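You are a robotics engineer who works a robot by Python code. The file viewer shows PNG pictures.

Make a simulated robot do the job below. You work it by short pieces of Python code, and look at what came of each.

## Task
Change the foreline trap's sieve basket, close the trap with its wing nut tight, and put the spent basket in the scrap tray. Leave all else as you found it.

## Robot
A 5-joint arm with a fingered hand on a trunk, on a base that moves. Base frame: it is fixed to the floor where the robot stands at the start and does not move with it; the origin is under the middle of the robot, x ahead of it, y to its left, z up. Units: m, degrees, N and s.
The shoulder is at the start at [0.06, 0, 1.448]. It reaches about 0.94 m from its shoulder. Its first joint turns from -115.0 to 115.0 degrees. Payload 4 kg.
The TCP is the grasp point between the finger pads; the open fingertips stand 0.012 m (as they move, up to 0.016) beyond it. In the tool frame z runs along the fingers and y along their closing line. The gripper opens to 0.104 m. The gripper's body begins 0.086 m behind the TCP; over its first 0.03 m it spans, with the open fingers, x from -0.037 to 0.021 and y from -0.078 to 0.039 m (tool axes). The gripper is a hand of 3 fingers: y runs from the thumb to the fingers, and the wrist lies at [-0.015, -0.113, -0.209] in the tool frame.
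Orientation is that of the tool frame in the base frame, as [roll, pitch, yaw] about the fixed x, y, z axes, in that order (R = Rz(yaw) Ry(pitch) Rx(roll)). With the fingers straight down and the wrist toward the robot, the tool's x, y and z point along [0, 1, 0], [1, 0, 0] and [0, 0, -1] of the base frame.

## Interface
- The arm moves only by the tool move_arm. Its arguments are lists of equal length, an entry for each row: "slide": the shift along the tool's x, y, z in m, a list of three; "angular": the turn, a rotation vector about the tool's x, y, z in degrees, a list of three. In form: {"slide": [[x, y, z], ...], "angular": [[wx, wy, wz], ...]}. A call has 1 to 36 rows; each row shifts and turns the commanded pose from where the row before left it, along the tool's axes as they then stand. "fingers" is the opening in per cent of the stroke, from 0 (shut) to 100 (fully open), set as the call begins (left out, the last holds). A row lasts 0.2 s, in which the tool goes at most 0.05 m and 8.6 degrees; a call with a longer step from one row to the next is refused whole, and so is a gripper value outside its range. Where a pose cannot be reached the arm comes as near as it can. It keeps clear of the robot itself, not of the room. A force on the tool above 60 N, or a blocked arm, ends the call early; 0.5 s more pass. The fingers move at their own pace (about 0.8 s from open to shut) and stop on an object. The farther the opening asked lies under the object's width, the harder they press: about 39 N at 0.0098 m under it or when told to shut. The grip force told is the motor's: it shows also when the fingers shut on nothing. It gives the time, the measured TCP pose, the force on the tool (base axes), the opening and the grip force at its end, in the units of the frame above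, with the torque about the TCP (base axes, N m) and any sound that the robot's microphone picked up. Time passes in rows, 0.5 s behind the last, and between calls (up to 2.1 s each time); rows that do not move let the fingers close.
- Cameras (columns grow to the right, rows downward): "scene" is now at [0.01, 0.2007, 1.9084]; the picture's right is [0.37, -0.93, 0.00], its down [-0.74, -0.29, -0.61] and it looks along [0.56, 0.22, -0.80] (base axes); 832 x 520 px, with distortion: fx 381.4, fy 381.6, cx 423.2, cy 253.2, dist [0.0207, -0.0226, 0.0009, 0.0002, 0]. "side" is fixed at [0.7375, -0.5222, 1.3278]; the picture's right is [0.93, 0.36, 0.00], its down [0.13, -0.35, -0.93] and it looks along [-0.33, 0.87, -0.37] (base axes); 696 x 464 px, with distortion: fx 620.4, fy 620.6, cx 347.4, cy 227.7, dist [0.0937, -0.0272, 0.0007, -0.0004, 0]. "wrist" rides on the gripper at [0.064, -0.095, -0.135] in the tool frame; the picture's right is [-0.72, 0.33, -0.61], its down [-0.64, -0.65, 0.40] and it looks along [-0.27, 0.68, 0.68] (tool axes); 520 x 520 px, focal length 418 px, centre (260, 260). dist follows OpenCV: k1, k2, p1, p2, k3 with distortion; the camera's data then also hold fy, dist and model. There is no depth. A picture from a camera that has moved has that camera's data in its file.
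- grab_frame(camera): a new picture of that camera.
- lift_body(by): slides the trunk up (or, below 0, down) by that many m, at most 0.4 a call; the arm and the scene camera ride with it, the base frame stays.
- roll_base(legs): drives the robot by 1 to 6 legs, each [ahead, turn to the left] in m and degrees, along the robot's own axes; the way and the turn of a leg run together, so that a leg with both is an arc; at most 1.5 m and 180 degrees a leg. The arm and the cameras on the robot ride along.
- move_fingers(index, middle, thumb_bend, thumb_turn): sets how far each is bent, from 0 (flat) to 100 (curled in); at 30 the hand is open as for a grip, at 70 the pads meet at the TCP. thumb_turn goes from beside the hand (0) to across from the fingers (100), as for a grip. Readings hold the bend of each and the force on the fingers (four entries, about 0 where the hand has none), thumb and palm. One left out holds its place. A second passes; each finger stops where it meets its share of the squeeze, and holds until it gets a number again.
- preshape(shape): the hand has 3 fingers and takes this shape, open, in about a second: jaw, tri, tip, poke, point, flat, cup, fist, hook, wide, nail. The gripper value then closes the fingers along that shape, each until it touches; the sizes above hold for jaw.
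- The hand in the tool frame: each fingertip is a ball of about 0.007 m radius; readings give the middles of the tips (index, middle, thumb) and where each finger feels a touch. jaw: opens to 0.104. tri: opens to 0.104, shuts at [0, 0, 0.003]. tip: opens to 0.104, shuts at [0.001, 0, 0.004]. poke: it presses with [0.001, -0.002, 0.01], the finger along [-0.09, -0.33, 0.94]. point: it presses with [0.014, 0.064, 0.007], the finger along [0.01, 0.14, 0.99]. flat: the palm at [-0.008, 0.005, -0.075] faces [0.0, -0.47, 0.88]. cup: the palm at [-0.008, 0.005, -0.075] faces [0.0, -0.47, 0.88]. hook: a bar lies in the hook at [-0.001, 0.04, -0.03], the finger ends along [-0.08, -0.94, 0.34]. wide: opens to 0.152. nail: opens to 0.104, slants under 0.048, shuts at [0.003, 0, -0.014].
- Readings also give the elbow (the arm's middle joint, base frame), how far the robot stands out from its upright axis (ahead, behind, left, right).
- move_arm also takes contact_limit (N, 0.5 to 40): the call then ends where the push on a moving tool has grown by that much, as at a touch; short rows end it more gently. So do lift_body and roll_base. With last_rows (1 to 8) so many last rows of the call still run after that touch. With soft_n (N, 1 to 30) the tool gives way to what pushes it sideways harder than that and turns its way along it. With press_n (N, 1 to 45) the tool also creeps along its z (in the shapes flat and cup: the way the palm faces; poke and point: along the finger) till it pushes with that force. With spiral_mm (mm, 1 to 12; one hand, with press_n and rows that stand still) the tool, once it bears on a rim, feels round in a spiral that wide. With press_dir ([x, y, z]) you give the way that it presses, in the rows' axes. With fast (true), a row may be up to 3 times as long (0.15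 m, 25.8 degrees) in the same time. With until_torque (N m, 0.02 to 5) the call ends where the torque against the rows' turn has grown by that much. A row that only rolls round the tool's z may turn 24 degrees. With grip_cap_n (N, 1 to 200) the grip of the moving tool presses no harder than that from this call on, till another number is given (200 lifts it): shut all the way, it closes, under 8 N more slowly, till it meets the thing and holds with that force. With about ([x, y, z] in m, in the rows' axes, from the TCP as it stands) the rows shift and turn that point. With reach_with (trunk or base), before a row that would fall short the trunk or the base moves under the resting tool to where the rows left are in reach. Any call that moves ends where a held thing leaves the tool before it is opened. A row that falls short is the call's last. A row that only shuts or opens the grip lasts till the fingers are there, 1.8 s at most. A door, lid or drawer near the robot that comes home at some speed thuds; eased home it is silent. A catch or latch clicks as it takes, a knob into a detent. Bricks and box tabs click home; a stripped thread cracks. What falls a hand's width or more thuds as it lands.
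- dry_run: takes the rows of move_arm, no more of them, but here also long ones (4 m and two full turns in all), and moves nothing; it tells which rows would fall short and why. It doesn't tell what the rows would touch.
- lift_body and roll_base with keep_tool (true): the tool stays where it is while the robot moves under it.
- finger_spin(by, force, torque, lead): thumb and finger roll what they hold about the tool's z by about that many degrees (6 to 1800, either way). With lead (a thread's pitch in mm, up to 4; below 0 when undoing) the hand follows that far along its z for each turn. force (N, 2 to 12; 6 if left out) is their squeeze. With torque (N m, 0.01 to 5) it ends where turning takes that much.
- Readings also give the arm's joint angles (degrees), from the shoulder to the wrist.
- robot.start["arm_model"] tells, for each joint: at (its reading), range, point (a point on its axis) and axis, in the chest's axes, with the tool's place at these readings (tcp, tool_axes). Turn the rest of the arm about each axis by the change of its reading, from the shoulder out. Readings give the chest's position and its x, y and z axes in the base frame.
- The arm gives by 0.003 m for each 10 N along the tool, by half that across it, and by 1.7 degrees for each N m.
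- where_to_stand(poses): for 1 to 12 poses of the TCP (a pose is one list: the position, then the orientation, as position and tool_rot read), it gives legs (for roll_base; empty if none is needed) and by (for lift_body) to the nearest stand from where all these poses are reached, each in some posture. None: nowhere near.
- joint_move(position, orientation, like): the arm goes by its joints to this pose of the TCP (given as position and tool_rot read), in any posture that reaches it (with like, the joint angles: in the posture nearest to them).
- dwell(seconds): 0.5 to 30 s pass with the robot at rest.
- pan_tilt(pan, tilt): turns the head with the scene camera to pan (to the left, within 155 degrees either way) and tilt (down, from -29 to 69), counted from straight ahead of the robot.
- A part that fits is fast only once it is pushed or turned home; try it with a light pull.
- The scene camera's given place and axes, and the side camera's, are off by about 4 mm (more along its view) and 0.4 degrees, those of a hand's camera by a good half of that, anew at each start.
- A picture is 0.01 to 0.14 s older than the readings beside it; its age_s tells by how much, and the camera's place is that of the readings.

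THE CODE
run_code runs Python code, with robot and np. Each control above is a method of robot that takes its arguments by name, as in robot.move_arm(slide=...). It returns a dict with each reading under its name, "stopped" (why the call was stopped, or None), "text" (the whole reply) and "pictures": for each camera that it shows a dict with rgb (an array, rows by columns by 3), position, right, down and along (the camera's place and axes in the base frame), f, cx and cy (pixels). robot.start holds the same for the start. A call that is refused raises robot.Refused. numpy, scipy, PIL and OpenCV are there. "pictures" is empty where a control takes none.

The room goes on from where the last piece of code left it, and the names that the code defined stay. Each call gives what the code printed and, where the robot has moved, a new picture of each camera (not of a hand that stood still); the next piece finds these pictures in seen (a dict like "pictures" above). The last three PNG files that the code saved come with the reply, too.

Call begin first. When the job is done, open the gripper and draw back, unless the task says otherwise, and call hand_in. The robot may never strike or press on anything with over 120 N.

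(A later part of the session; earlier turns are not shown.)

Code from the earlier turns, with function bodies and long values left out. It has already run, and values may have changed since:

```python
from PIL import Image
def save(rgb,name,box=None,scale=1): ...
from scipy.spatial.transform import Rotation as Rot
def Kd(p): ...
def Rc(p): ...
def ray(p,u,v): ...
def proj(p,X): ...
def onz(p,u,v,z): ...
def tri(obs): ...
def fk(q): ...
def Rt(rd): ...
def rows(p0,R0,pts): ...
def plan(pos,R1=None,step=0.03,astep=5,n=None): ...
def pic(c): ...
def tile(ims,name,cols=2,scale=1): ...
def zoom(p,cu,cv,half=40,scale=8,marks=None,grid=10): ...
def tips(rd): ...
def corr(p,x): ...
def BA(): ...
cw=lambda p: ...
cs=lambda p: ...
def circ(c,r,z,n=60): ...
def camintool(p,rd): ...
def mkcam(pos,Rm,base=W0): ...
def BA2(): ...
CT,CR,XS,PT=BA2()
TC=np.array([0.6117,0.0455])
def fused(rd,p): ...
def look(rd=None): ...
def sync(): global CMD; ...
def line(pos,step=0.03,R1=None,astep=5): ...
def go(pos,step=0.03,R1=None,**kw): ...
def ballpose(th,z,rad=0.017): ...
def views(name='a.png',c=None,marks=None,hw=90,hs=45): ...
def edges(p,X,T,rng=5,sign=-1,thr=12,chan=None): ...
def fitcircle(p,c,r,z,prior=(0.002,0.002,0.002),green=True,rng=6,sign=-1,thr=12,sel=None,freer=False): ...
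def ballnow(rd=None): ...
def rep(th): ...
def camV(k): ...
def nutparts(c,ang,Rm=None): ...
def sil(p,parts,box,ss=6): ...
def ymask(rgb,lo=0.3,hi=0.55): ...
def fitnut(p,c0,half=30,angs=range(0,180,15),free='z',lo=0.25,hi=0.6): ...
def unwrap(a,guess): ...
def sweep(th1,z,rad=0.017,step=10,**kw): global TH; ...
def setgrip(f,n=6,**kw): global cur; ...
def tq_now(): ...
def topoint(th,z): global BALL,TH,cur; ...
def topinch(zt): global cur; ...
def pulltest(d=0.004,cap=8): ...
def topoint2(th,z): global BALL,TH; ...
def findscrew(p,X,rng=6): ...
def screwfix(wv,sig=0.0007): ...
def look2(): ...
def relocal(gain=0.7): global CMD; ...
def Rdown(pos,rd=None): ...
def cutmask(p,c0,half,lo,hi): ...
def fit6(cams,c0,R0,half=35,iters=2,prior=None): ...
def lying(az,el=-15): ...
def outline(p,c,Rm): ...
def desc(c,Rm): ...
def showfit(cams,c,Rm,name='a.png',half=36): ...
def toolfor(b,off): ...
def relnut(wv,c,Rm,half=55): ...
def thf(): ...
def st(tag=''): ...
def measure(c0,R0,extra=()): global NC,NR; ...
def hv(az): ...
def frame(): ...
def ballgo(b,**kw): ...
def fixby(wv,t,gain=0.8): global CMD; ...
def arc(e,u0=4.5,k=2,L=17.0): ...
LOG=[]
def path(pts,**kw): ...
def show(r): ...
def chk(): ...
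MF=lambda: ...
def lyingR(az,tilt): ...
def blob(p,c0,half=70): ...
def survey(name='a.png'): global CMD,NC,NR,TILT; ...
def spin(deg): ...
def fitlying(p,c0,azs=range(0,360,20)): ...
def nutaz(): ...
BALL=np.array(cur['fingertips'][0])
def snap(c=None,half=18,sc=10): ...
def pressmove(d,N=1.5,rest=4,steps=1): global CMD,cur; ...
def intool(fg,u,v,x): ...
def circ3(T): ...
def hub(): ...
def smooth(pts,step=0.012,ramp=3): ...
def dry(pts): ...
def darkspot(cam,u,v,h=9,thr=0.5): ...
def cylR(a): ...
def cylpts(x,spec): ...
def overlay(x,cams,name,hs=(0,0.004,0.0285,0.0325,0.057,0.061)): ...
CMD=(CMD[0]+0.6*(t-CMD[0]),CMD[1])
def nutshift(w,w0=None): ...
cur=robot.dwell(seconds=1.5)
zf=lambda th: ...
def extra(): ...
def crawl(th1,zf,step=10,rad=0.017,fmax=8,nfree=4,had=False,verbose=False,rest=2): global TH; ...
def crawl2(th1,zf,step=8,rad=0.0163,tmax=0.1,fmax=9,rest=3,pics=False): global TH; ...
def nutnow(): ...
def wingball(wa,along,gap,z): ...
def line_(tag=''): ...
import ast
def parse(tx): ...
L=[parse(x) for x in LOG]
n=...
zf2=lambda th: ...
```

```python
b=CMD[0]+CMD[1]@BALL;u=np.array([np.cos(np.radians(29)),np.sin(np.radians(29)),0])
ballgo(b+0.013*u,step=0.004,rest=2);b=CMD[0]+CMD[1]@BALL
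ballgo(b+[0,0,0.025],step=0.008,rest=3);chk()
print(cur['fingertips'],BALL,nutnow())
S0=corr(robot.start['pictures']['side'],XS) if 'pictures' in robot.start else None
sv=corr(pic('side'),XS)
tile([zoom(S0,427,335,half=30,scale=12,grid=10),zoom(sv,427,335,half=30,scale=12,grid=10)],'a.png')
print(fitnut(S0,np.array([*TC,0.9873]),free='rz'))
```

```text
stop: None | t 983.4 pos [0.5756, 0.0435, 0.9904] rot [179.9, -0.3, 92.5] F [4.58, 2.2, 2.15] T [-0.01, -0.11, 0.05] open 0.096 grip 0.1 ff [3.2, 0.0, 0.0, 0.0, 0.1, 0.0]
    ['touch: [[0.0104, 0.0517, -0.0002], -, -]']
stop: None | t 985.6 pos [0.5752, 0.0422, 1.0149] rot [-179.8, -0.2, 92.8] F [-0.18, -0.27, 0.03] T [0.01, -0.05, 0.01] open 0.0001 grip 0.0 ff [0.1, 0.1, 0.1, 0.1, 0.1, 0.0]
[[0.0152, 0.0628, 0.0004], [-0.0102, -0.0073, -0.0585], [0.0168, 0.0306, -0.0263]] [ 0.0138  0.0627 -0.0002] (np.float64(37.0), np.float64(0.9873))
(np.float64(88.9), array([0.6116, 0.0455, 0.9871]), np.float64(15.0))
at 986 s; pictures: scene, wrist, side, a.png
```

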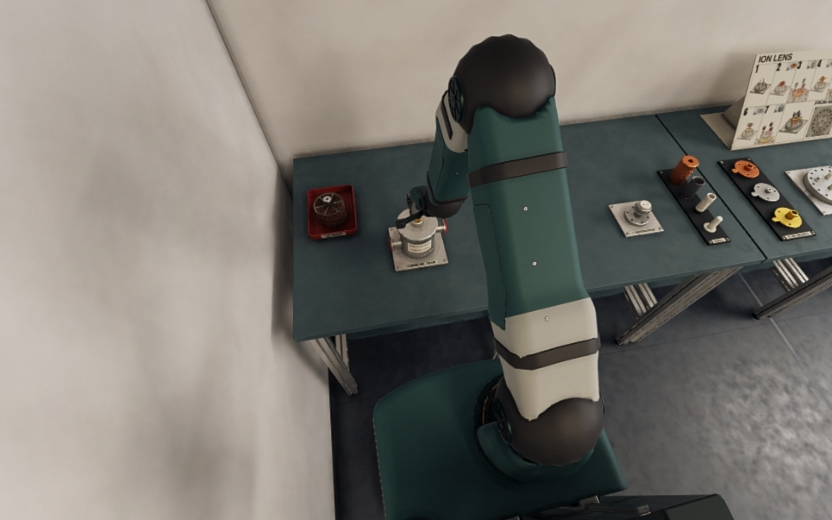

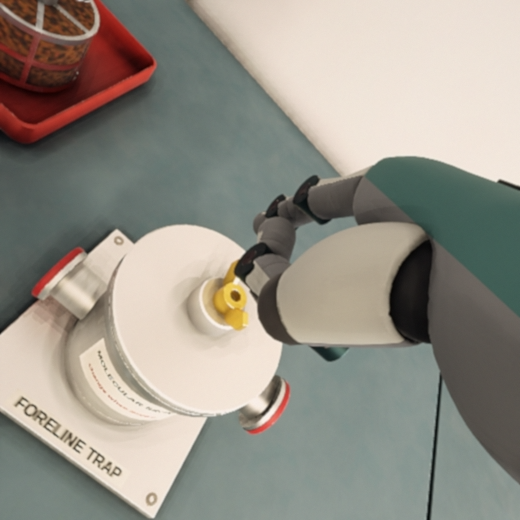

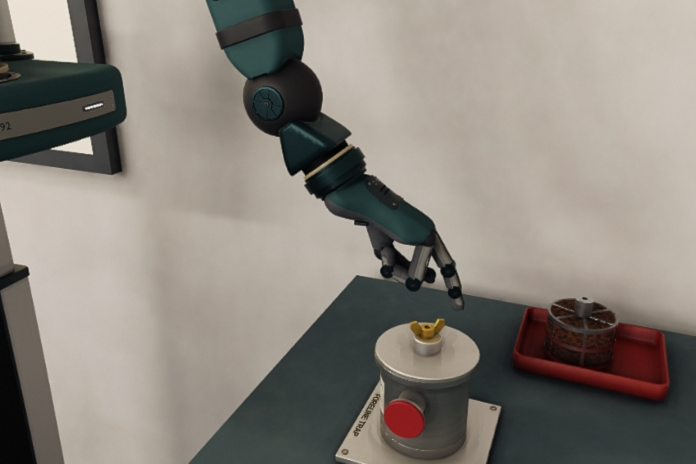

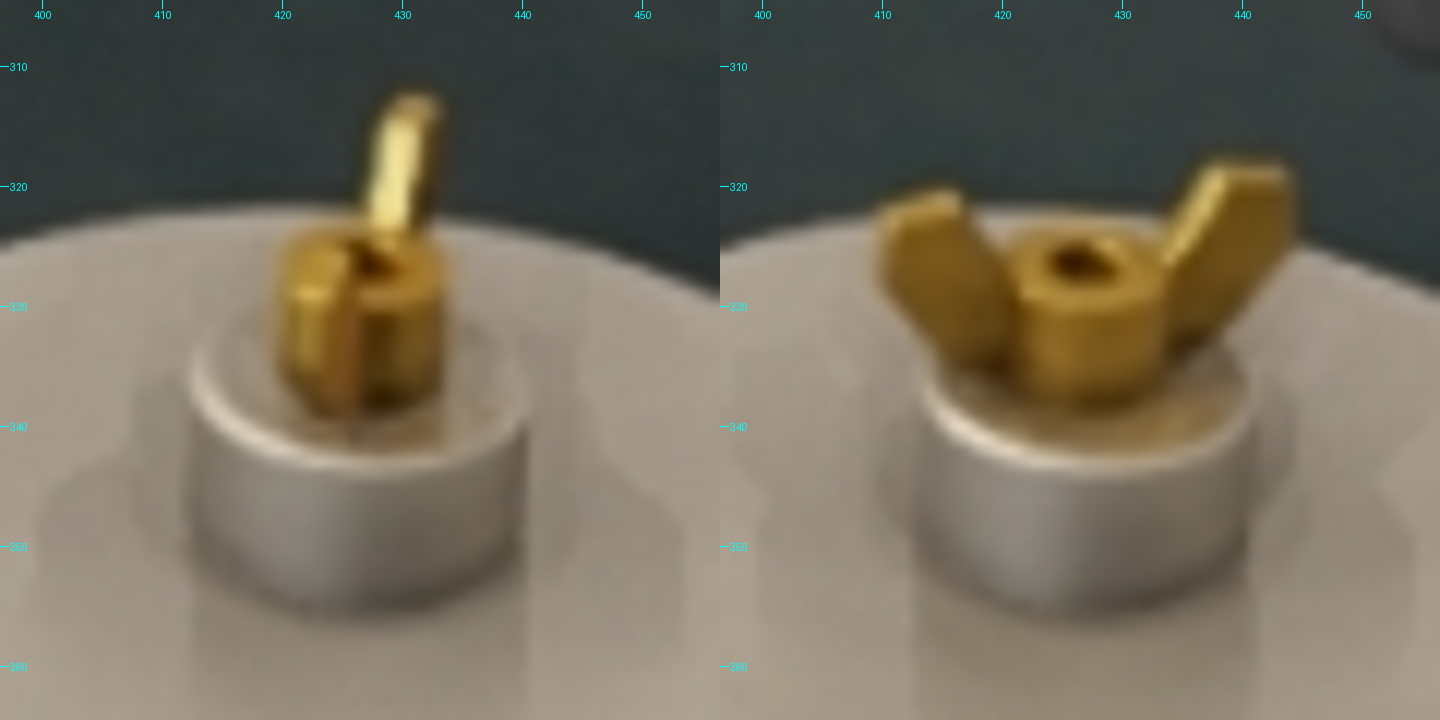

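```python
BALL=np.array([0.0142,0.0627,0.0])
WA=37.0
def uv(wa):
    u=np.array([np.cos(np.radians(wa)),np.sin(np.radians(wa)),0]);return u,np.array([-u[1],u[0],0])
ballgo(wingball(WA,0.0135,0.0125,1.014),rest=3,quiet=True);relocal(0.7)
ballgo(wingball(WA,0.0135,0.0125,0.9885),step=0.005,rest=3,contact_limit=3,quiet=True);chk();line_('down')
HIST=[]
def snug(tmax,fmax,nmax=30,along=0.0135,zt=0.9885,adv=0.0009):
    global WA
    C=np.r_[TC,0]
    for i in range(nmax):
        u,n=uv(WA);c=CMD[0]+CMD[1]@BALL;F=MF();b=tips(cur)[0]
        al=(b-C)@u
        c=c-adv*n+u*np.clip(0.00012*(F@u)+0.35*(along-al),-0.001,0.001)+np.array([0,0,np.clip(0.3*(zt-b[2]),-0.0005,0.0005)])
        ballgo(c,rest=3,quiet=True)
        a,z=nutnow();d=(a-WA+90)%180-90;WA+=d
        tq,F=tq_now();b=tips(cur)[0];u,n=uv(WA)
        print(f"nut {WA:.1f} z {z} tq {tq:.3f} Fn {F@n:.1f} Fu {F@u:.1f} Fz {F[2]:.1f} along {(b-C)@u*1000:.1f} gap {(b-C)@n*1000:.1f} bz {b[2]:.4f} ff {cur['finger forces'][0]} bend {cur['bend'][0]}",extra() or '')
        HIST.append((WA,tq))
        if extra() or cur['stopped']: return 'EVENT'
        if tq>tmax or np.linalg.norm(F)>fmax: return 'HIGH'
        if (b-C)@u>0.018 or ((b-C)@n<0.002): return 'SLIP'
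print(snug(0.22,18))
views('a.png',c=np.array([*TC,0.99]),hw=60,hs=24);
```

```text
true-CMD [-0.0007  0.0002  0.0011] screws 2 [-0.6 -0.1  0.3  0.2] rot err [ 0.1   0.14 -0.21]
down ball 77 r 18.0 z 0.9878 tq -0.002 ff 0.0 F [0.13 0.1  0.24] touch None bend 28.0 nut (np.float64(38.4), np.float64(0.9874)) 
nut 38.1 z 0.9874 tq -0.002 Fn -0.1 Fu 0.1 Fz 0.2 along 14.3 gap 10.9 bz 0.9877 ff 0.0 bend 28.0 
nut 38.1 z 0.9874 tq 0.001 Fn -0.0 Fu -0.1 Fz -0.3 along 14.2 gap 10.8 bz 0.9877 ff 0.0 bend 28.0 
nut 38.2 z 0.9874 tq 0.002 Fn 0.1 Fu -0.1 Fz 0.3 along 14.6 gap 9.0 bz 0.9885 ff 0.0 bend 28.0 
nut 37.7 z 0.9874 tq -0.002 Fn 0.1 Fu 0.3 Fz 0.0 along 13.0 gap 9.1 bz 0.9875 ff 0.0 bend 28.0 
nut 38.4 z 0.9872 tq 0.011 Fn 0.6 Fu -0.2 Fz 0.1 along 14.5 gap 8.7 bz 0.9884 ff 0.7 bend 29.0 
nut 37.8 z 0.9872 tq 0.009 Fn 1.0 Fu 0.5 Fz 0.3 along 14.2 gap 8.9 bz 0.9883 ff 0.8 bend 29.0 
nut 38.4 z 0.9872 tq 0.019 Fn 1.7 Fu 0.4 Fz 0.5 along 12.9 gap 5.4 bz 0.9881 ff 2.2 bend 29.0 
nut 38.1 z 0.9872 tq 0.034 Fn 3.1 Fu 0.9 Fz -0.5 along 12.8 gap 6.0 bz 0.9889 ff 3.6 bend 29.0 
nut 37.8 z 0.9872 tq 0.058 Fn 4.4 Fu -0.2 Fz 0.2 along 13.1 gap 5.8 bz 0.9889 ff 4.3 bend 29.0 
nut 37.7 z 0.9872 tq 0.070 Fn 5.3 Fu -0.3 Fz 1.1 along 12.7 gap 7.0 bz 0.9870 ff 5.7 bend 29.0 
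nut 37.4 z 0.9872 tq 0.100 Fn 6.6 Fu -2.2 Fz 0.9 along 13.3 gap 5.7 bz 0.9886 ff 5.9 bend 29.0 
nut 36.3 z 0.9873 tq 0.108 Fn 7.4 Fu -1.8 Fz -0.1 along 13.2 gap 5.9 bz 0.9882 ff 7.4 bend 29.0 
nut 34.0 z 0.9873 tq 0.128 Fn 8.2 Fu -2.8 Fz -0.2 along 13.2 gap 7.2 bz 0.9889 ff 7.7 bend 29.0 
nut 32.0 z 0.9873 tq 0.144 Fn 8.6 Fu -3.1 Fz -0.3 along 14.0 gap 7.5 bz 0.9887 ff 8.4 bend 28.0 
nut 31.9 z 0.9873 tq 0.147 Fn 9.3 Fu -1.4 Fz -0.3 along 14.9 gap 6.7 bz 0.9892 ff 9.5 bend 29.0 
nut 31.9 z 0.9873 tq 0.142 Fn 9.7 Fu -1.0 Fz 0.1 along 14.1 gap 5.4 bz 0.9883 ff 9.7 bend 28.0 
nut 30.5 z 0.9872 tq 0.145 Fn 10.3 Fu -0.7 Fz 0.0 along 13.7 gap 5.5 bz 0.9880 ff 10.4 bend 29.0 
nut 30.5 z 0.9872 tq 0.149 Fn 10.5 Fu -0.3 Fz -0.9 along 14.1 gap 5.2 bz 0.9874 ff 11.3 bend 29.0 
nut 28.0 z 0.9871 tq 0.147 Fn 10.8 Fu 0.2 Fz -0.9 along 13.6 gap 5.0 bz 0.9876 ff 11.3 bend 28.0 
nut 27.3 z 0.9871 tq 0.148 Fn 11.4 Fu 1.1 Fz -1.3 along 13.5 gap 5.4 bz 0.9881 ff 13.1 bend 29.0 
nut 23.4 z 0.9873 tq 0.142 Fn 12.0 Fu 0.3 Fz -1.4 along 12.0 gap 6.3 bz 0.9894 ff 13.2 bend 29.0 
nut 22.0 z 0.9872 tq 0.147 Fn 12.3 Fu -0.4 Fz -0.7 along 11.8 gap 5.5 bz 0.9888 ff 12.7 bend 29.0 
nut 18.7 z 0.9871 tq 0.194 Fn 13.1 Fu -2.4 Fz -1.0 along 13.6 gap 6.2 bz 0.9877 ff 12.9 bend 29.0 
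nut 16.8 z 0.9871 tq 0.186 Fn 13.1 Fu -2.7 Fz -1.1 along 13.0 gap 5.7 bz 0.9882 ff 12.8 bend 29.0 
nut 16.7 z 0.9871 tq 0.191 Fn 13.7 Fu -2.0 Fz -1.6 along 13.1 gap 5.8 bz 0.9881 ff 13.4 bend 29.0 
nut 16.3 z 0.987 tq 0.197 Fn 13.9 Fu -2.0 Fz -1.6 along 13.4 gap 4.9 bz 0.9878 ff 14.0 bend 29.0 
nut 15.4 z 0.987 tq 0.201 Fn 14.5 Fu -1.8 Fz -1.1 along 13.3 gap 4.8 bz 0.9879 ff 14.2 bend 29.0 
nut 10.2 z 0.9871 tq 0.199 Fn 14.7 Fu -2.2 Fz -1.9 along 12.5 gap 6.7 bz 0.9893 ff 14.6 bend 29.0 
nut 8.6 z 0.987 tq 0.209 Fn 15.5 Fu -2.6 Fz -1.5 along 12.4 gap 6.8 bz 0.9892 ff 15.3 bend 29.0 
nut 2.3 z 0.987 tq 0.211 Fn 15.3 Fu -4.5 Fz -1.3 along 12.0 gap 5.9 bz 0.9881 ff 16.3 bend 28.0 
None
at 1019 s; pictures: scene, wrist, side, a.png
```

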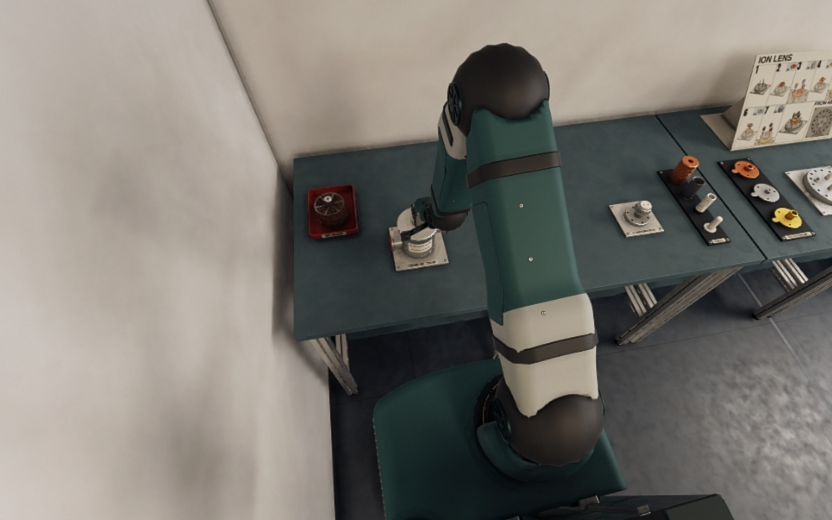

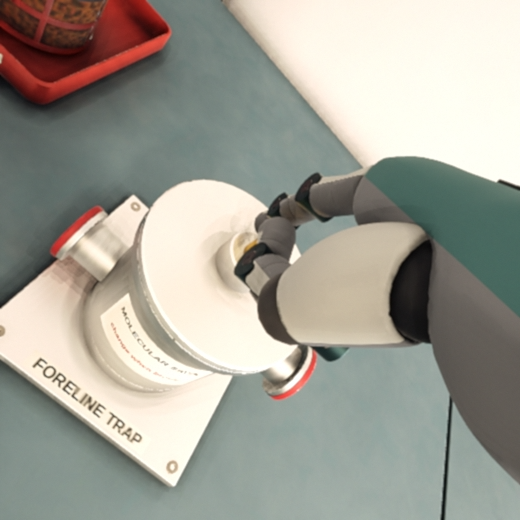

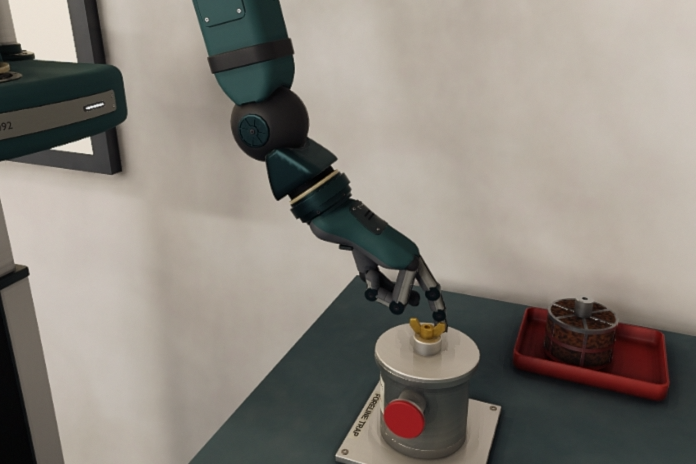

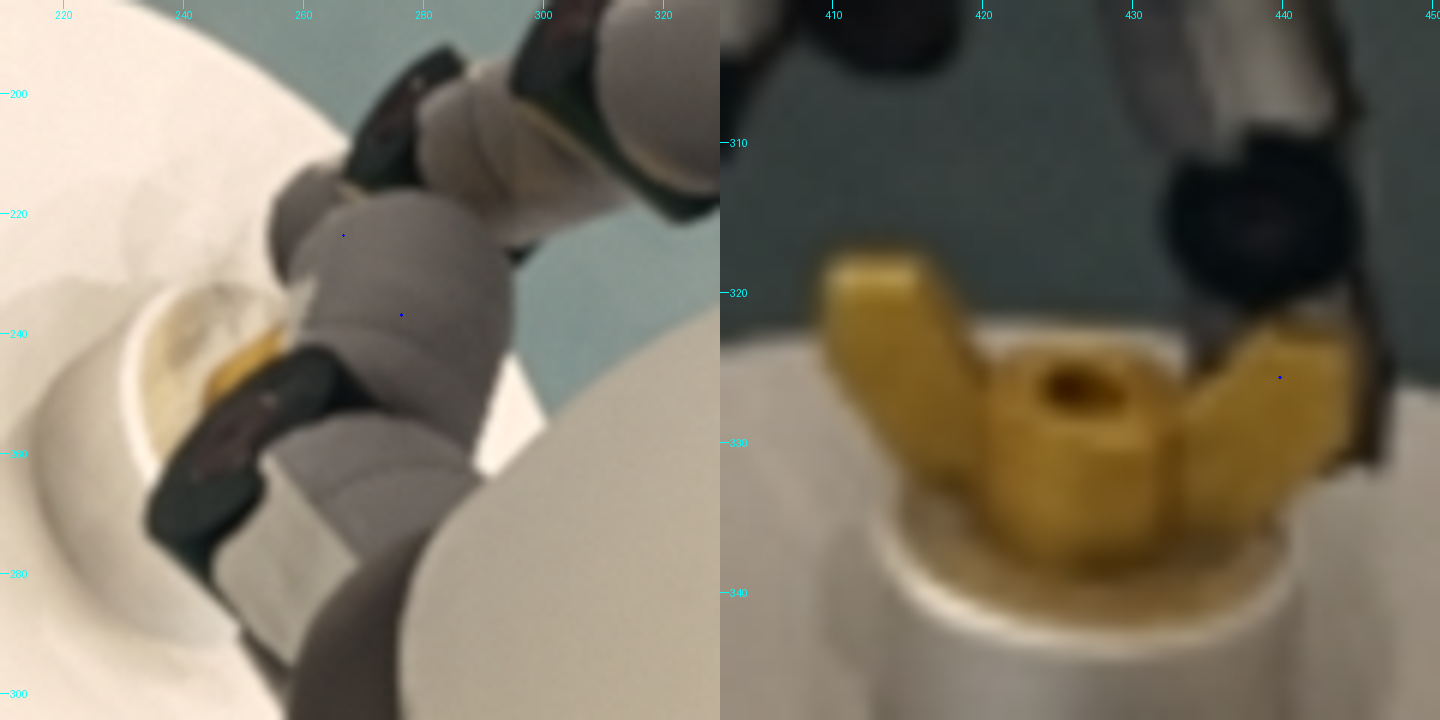

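```python
print(snug(0.29,23,nmax=30,along=0.0140,zt=0.9885,adv=0.001))
views('a.png',c=np.array([*TC,0.99]),hw=60,hs=24);
```

```text
nut 2.0 z 0.987 tq 0.231 Fn 17.1 Fu -3.6 Fz -1.4 along 12.3 gap 5.9 bz 0.9884 ff 16.8 bend 28.0 
nut -0.6 z 0.9869 tq 0.250 Fn 17.4 Fu -4.4 Fz -2.0 along 12.6 gap 7.2 bz 0.9881 ff 17.3 bend 29.0 
nut -2.1 z 0.9868 tq 0.258 Fn 17.7 Fu -4.8 Fz -1.7 along 12.6 gap 7.1 bz 0.9884 ff 17.8 bend 29.0 
nut -6.1 z 0.9867 tq 0.257 Fn 18.1 Fu -6.0 Fz -1.1 along 12.1 gap 6.2 bz 0.9886 ff 18.4 bend 29.0 
nut -8.4 z 0.9869 tq 0.247 Fn 18.6 Fu -6.3 Fz -1.8 along 11.6 gap 5.0 bz 0.9886 ff 18.9 bend 29.0 
nut -9.2 z 0.9869 tq 0.256 Fn 19.1 Fu -6.3 Fz -1.5 along 11.8 gap 4.9 bz 0.9885 ff 19.4 bend 29.0 
nut -13.8 z 0.9868 tq 0.283 Fn 19.3 Fu -8.5 Fz -1.0 along 11.8 gap 6.5 bz 0.9887 ff 20.4 bend 27.0 
nut -16.8 z 0.9866 tq 0.285 Fn 20.2 Fu -7.4 Fz -2.8 along 11.7 gap 6.7 bz 0.9888 ff 21.2 bend 28.0 
nut -17.2 z 0.9867 tq 0.293 Fn 20.7 Fu -6.8 Fz -1.5 along 12.0 gap 6.7 bz 0.9889 ff 21.5 bend 29.0 
HIGH
at 1028 s; pictures: scene, wrist, side, a.png
```

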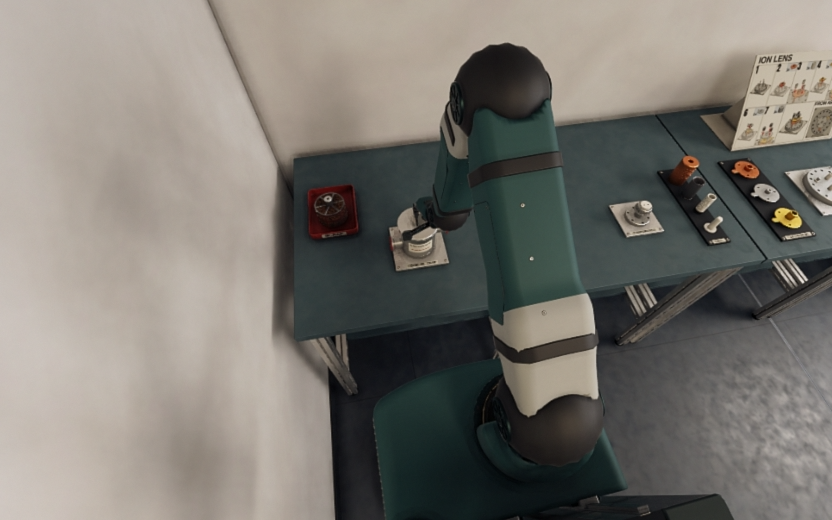

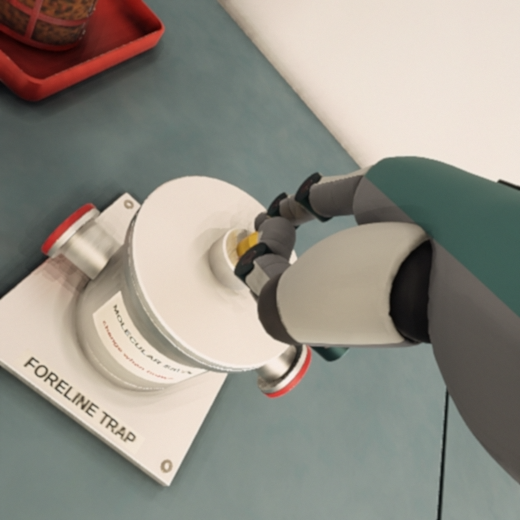

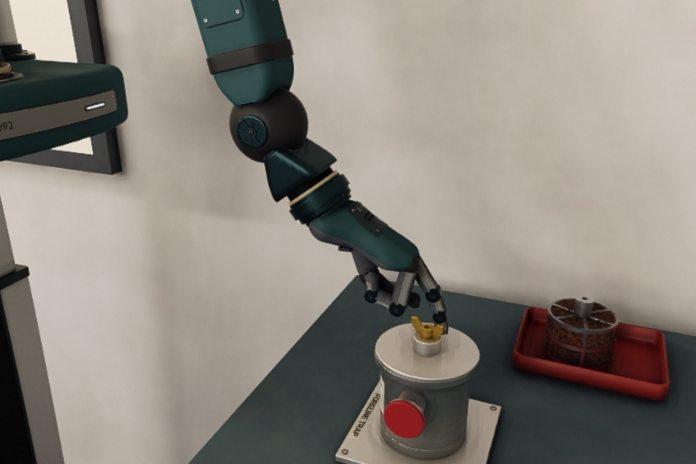

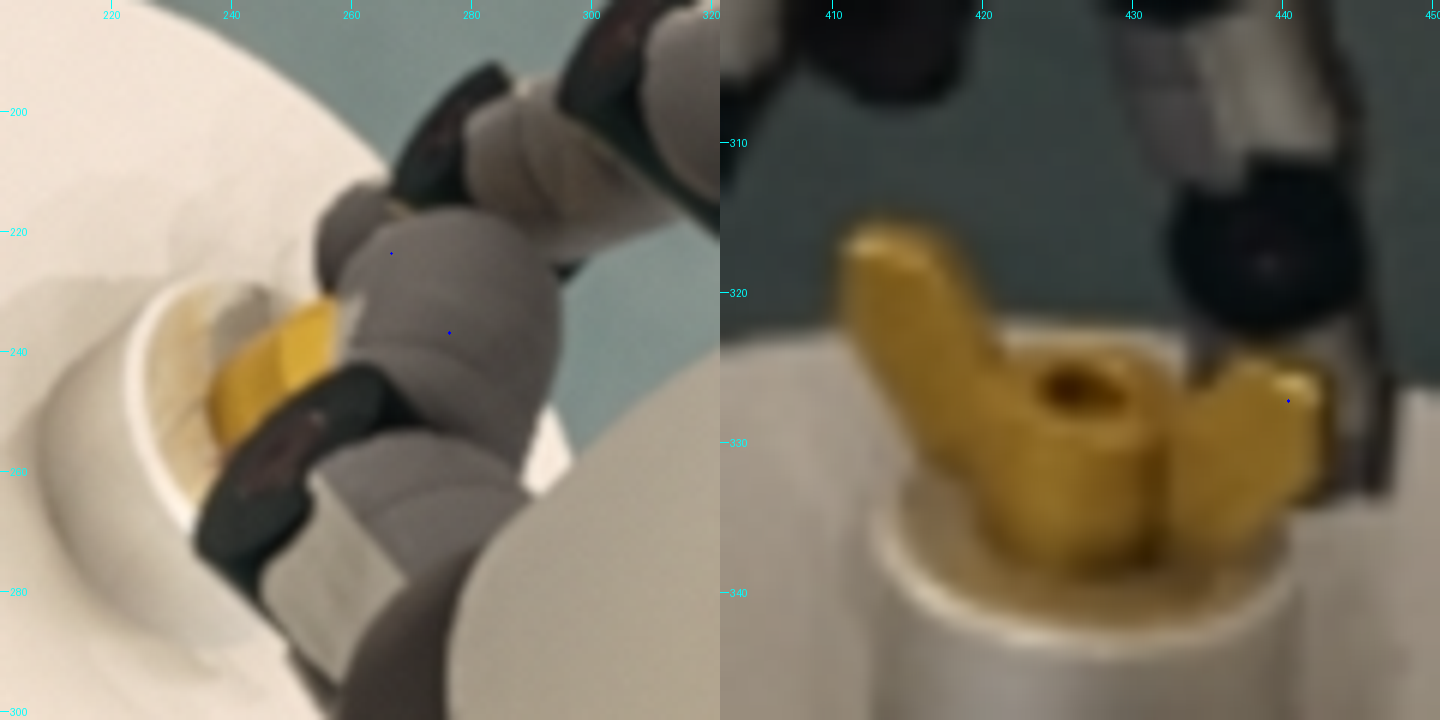

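```python
for i in range(14):
    F=MF();c=CMD[0]+CMD[1]@BALL
    if np.linalg.norm(F[:2])<1.0: break
    d=F*0.00035;d[2]=np.clip(d[2],-0.0003,0.0005);L_=np.linalg.norm(d);d=d/L_*np.clip(L_,0.0012,0.003)
    ballgo(c+d,rest=2,quiet=True);print(MF(),nutnow(),extra() or '')
u,n=uv(WA);c=CMD[0]+CMD[1]@BALL
ballgo(c+0.003*n+0.001*u,rest=2,quiet=True);c=CMD[0]+CMD[1]@BALL
ballgo(c+[0,0,0.03],step=0.006,rest=3,contact_limit=3);chk()
print(nutnow())
p=CMD[0].copy();go([p[0]+0.01,p[1]-0.005,1.04],step=0.012,rest=3)
cur=robot.dwell(seconds=3);print(nutnow(),extra())
views('a.png',c=np.array([*TC,0.985]),hw=60,hs=30);
```

```text
[ 0.48 19.66 -1.28] (np.float64(163.1), np.float64(0.9867)) 
[ 0.36 17.83 -1.18] (np.float64(163.3), np.float64(0.9868)) 
[ 0.52 14.27 -1.  ] (np.float64(163.4), np.float64(0.9868)) 
[-0.21 10.63 -0.62] (np.float64(163.5), np.float64(0.9868)) 
[-0.08  7.6   0.62] (np.float64(163.8), np.float64(0.9868)) 
[-0.07  5.34 -1.08] (np.float64(163.6), np.float64(0.9868)) 
[-0.38  1.91  0.27] (np.float64(163.9), np.float64(0.9868)) 
[-0.48  1.03  0.1 ] (np.float64(164.1), np.float64(0.9868)) 
[ 0.16  0.02 -0.06] (np.float64(164.8), np.float64(0.9869)) 
stop: None | t 1037.6 pos [0.5665, 0.0365, 1.0175] rot [-179.9, 0.1, 92.6] F [0.13, 0.14, 0.15] T [0.0, 0.01, 0.02] open 0.0001 grip 0.1 ff [0.0, 0.0, 0.1, 0.0, 0.0, 0.0]
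(np.float64(163.3), np.float64(0.987))
stop: None | t 1038.7 pos [0.5755, 0.0324, 1.0391] rot [-179.9, 0.1, 92.0] F [-0.08, -0.36, 0.31] T [0.03, -0.01, -0.04] open 0.0001 grip 0.1 ff [0.0, 0.1, 0.0, 0.1, 0.0, 0.1]
(np.float64(163.1), np.float64(0.9871)) []
at 1042 s; pictures: scene, wrist, side, a.png
```

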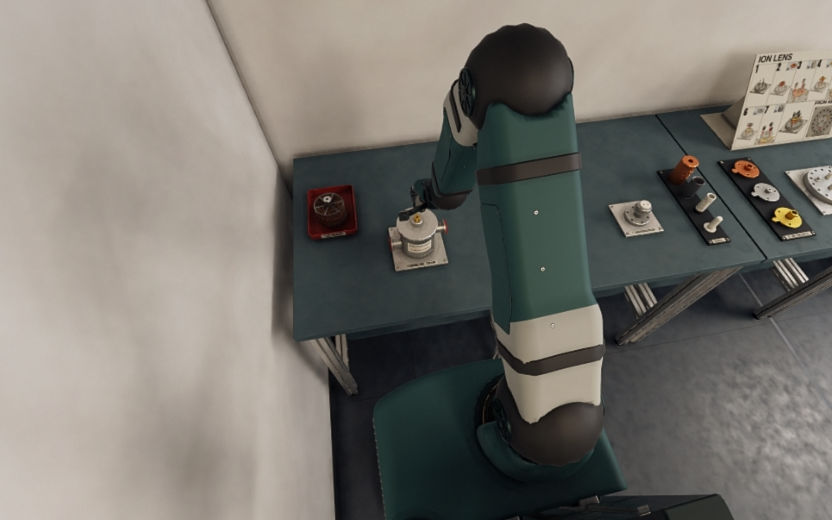

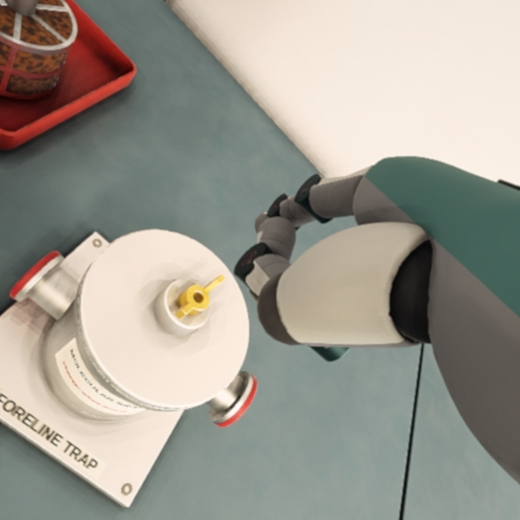

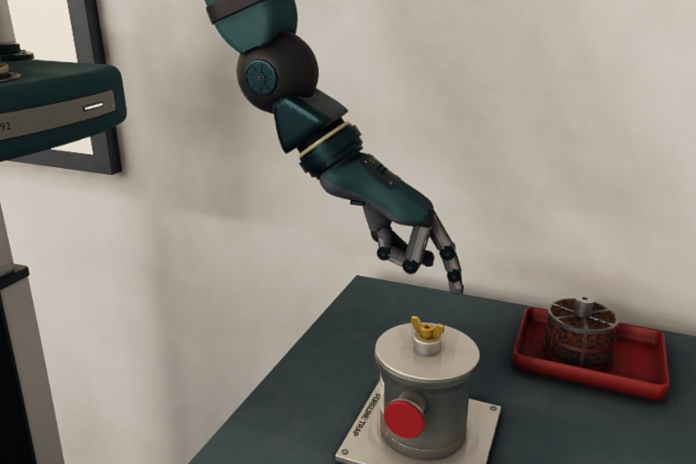

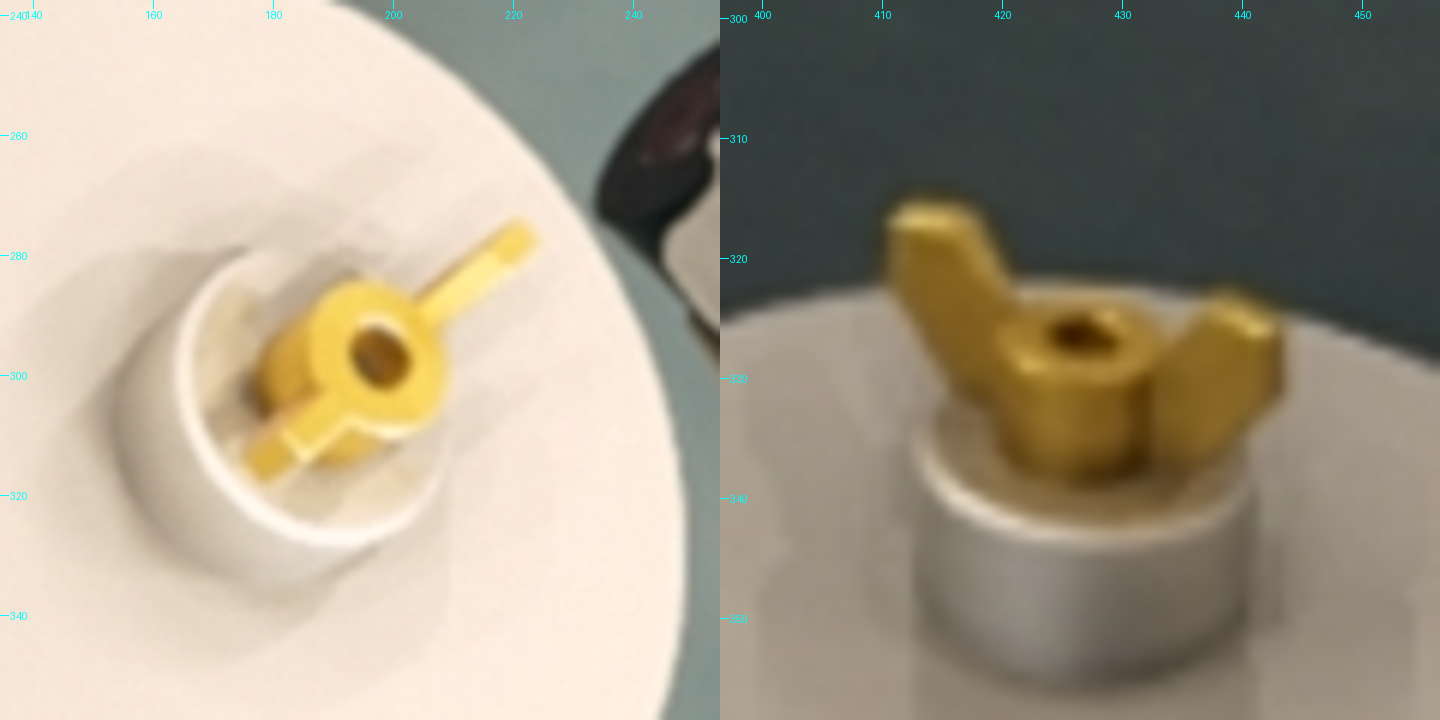

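```python
print(robot.start['position'],robot.start['tool_rot'],robot.start['chest position'],robot.start.get('head pan, tilt'))
cur=robot.lift_body(by=0.12);show(cur);sync()
cur=robot.preshape(shape='jaw');show(cur)
cur=robot.move_arm(slide=[[0,0,0]]*3,angular=[[0,0,0]]*3,fingers=100,grip_cap_n=200);sync()
pts=smooth([[0.55,-0.10,1.15],[0.53,-0.16,1.14]],step=0.025,ramp=1)
r=dry(pts)
if 'every row' in r['text']: path(pts,rest=3)
print(cur['text'])
A=np.asarray(robot.start['pictures']['side']['rgb']);B=np.asarray(pic('side')['rgb'])
Image.fromarray(np.hstack([A,B])).save('a.png')
Image.fromarray(np.asarray(robot.start['pictures']['scene']['rgb'])).save('b.png')
```

```text
[0.3342, 0.0189, 1.0195] [-179.9, -0.3, 90.2] [-0.0003, 0.0005, 1.4478] [21.6, 52.8]
stop: None | t 1043.7 pos [0.5746, 0.0327, 1.1582] rot [-179.9, 0.1, 92.0] F [0.1, -1.0, 0.1] T [0.02, 0.01, 0.0] open 0.0001 grip 0.0 ff [0.1, 0.1, 0.0, 0.0, 0.1, 0.0]
stop: None | t 1044.6 pos [0.5745, 0.0327, 1.1585] rot [-179.9, 0.1, 92.0] F [-0.6, -0.3, 0.2] T [-0.02, -0.02, -0.01] open 0.095 grip 0.1 ff [0.1, 0.0, 0.1, 0.1, 0.1, 0.1]
every row is in reach
fingertips at the last pose, as now bent (base frame): [[0.587, -0.176, 1.136], [0.581, -0.192, 1.135], [0.473, -0.139, 1.137]]
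stop: None | t 1047.9 pos [0.5304, -0.1604, 1.1392] rot [179.9, -0.3, 69.0] F [0.32, -0.44, 0.14] T [-0.03, 0.02, -0.02] open 0.1021 grip 0.2 ff [0.0, 0.0, 0.0, 0.0, 0.0, 0.0]
t: 1047.9
position: [0.5304, -0.1604, 1.1392]
tool_rot: [179.9, -0.3, 69.0]
wrist_force: [-0.5, -0.2, 0.6]
mean force: [0.32, -0.44, 0.14]
ft_torque: [-0.03, 0.02, -0.02]
opening: 0.1021
grasp_force: 0.2
shape: jaw
bend: [30.0, 30.0, 32.0, 97.0]
finger forces: [0.0, 0.0, 0.0, 0.0, 0.0, 0.0]
fingertips: [[0.0064, 0.0591, 0.0032], [-0.011, 0.0589, 0.0041], [-0.0001, -0.0603, 0.002]]
joint angles: [20.9, 40.3, 0.0, 123.7, 0.0, -21.2, 0.4]
elbow: [0.2915, -0.089, 1.6795]
joints allow a turn about the tool's z of: [0.0, 0.0]
trunk travel left (down, up): [-0.957, 0.033]
robot x, y, heading: [0.0011, 0.001, 0.3]
stands out: [0.599, 0.286, 0.326, 0.326]
chest position: [0.0008, 0.0011, 1.4437]
chest axes: [[1.0, 0.0031, -0.0001], [-0.0031, 1.0, 0.0], [0.0001, 0.0, 1.0]]
head pan, tilt: [-12.0, 57.9]
stops so far: 1, the hardest at 86 N
at 1048 s; pictures: scene, wrist, side, a.png, b.png
```

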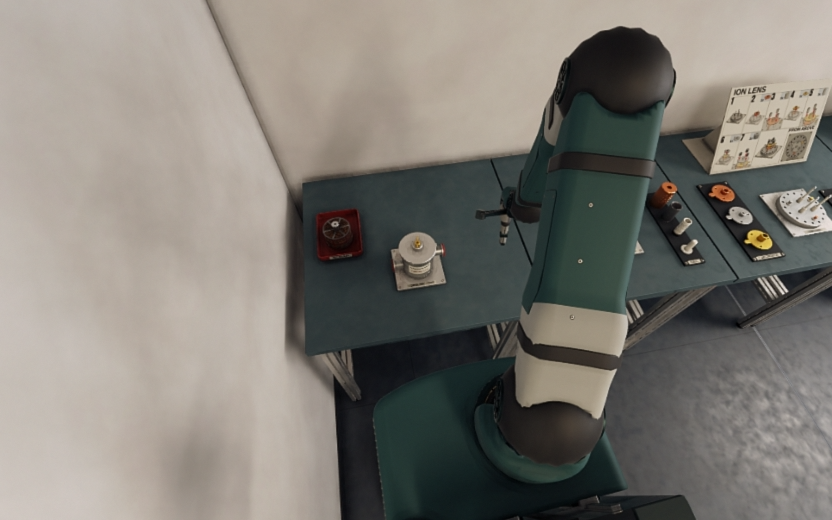

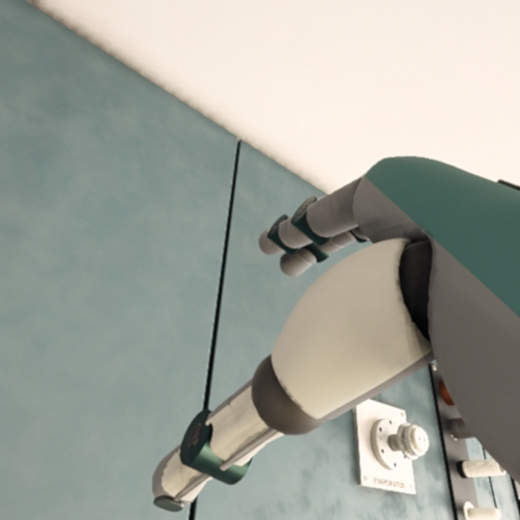

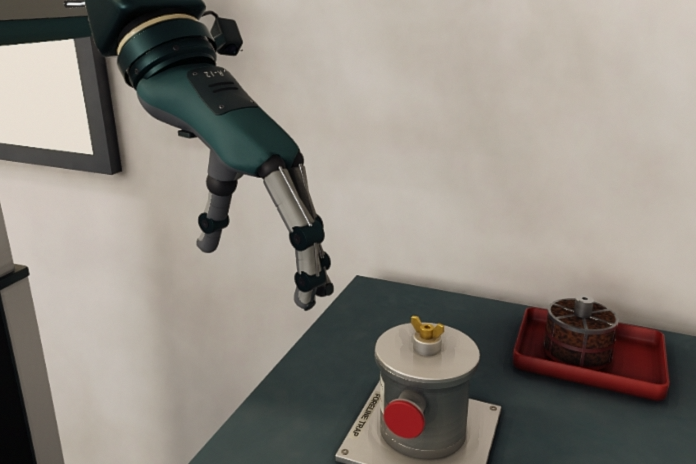

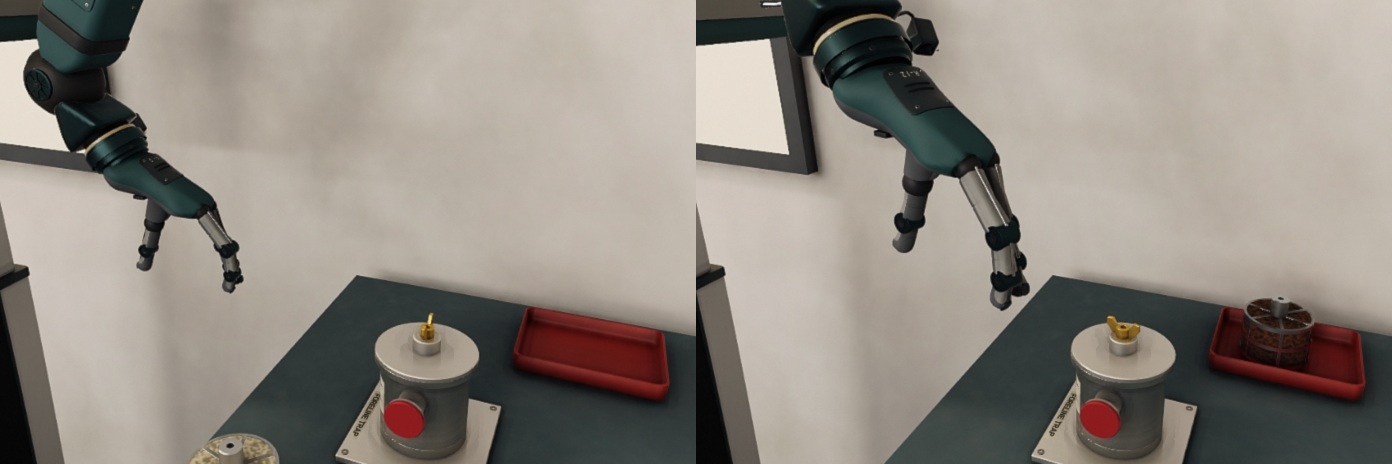

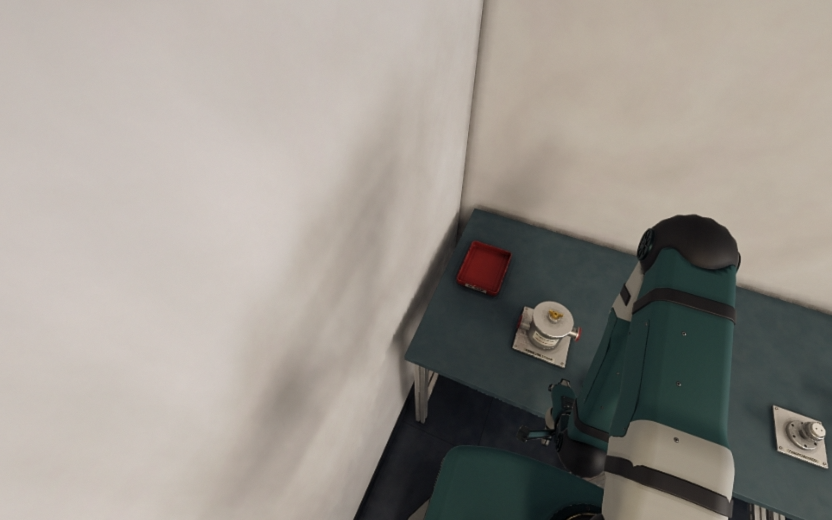

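Request:
hand_in()

```text
Handed in.
```

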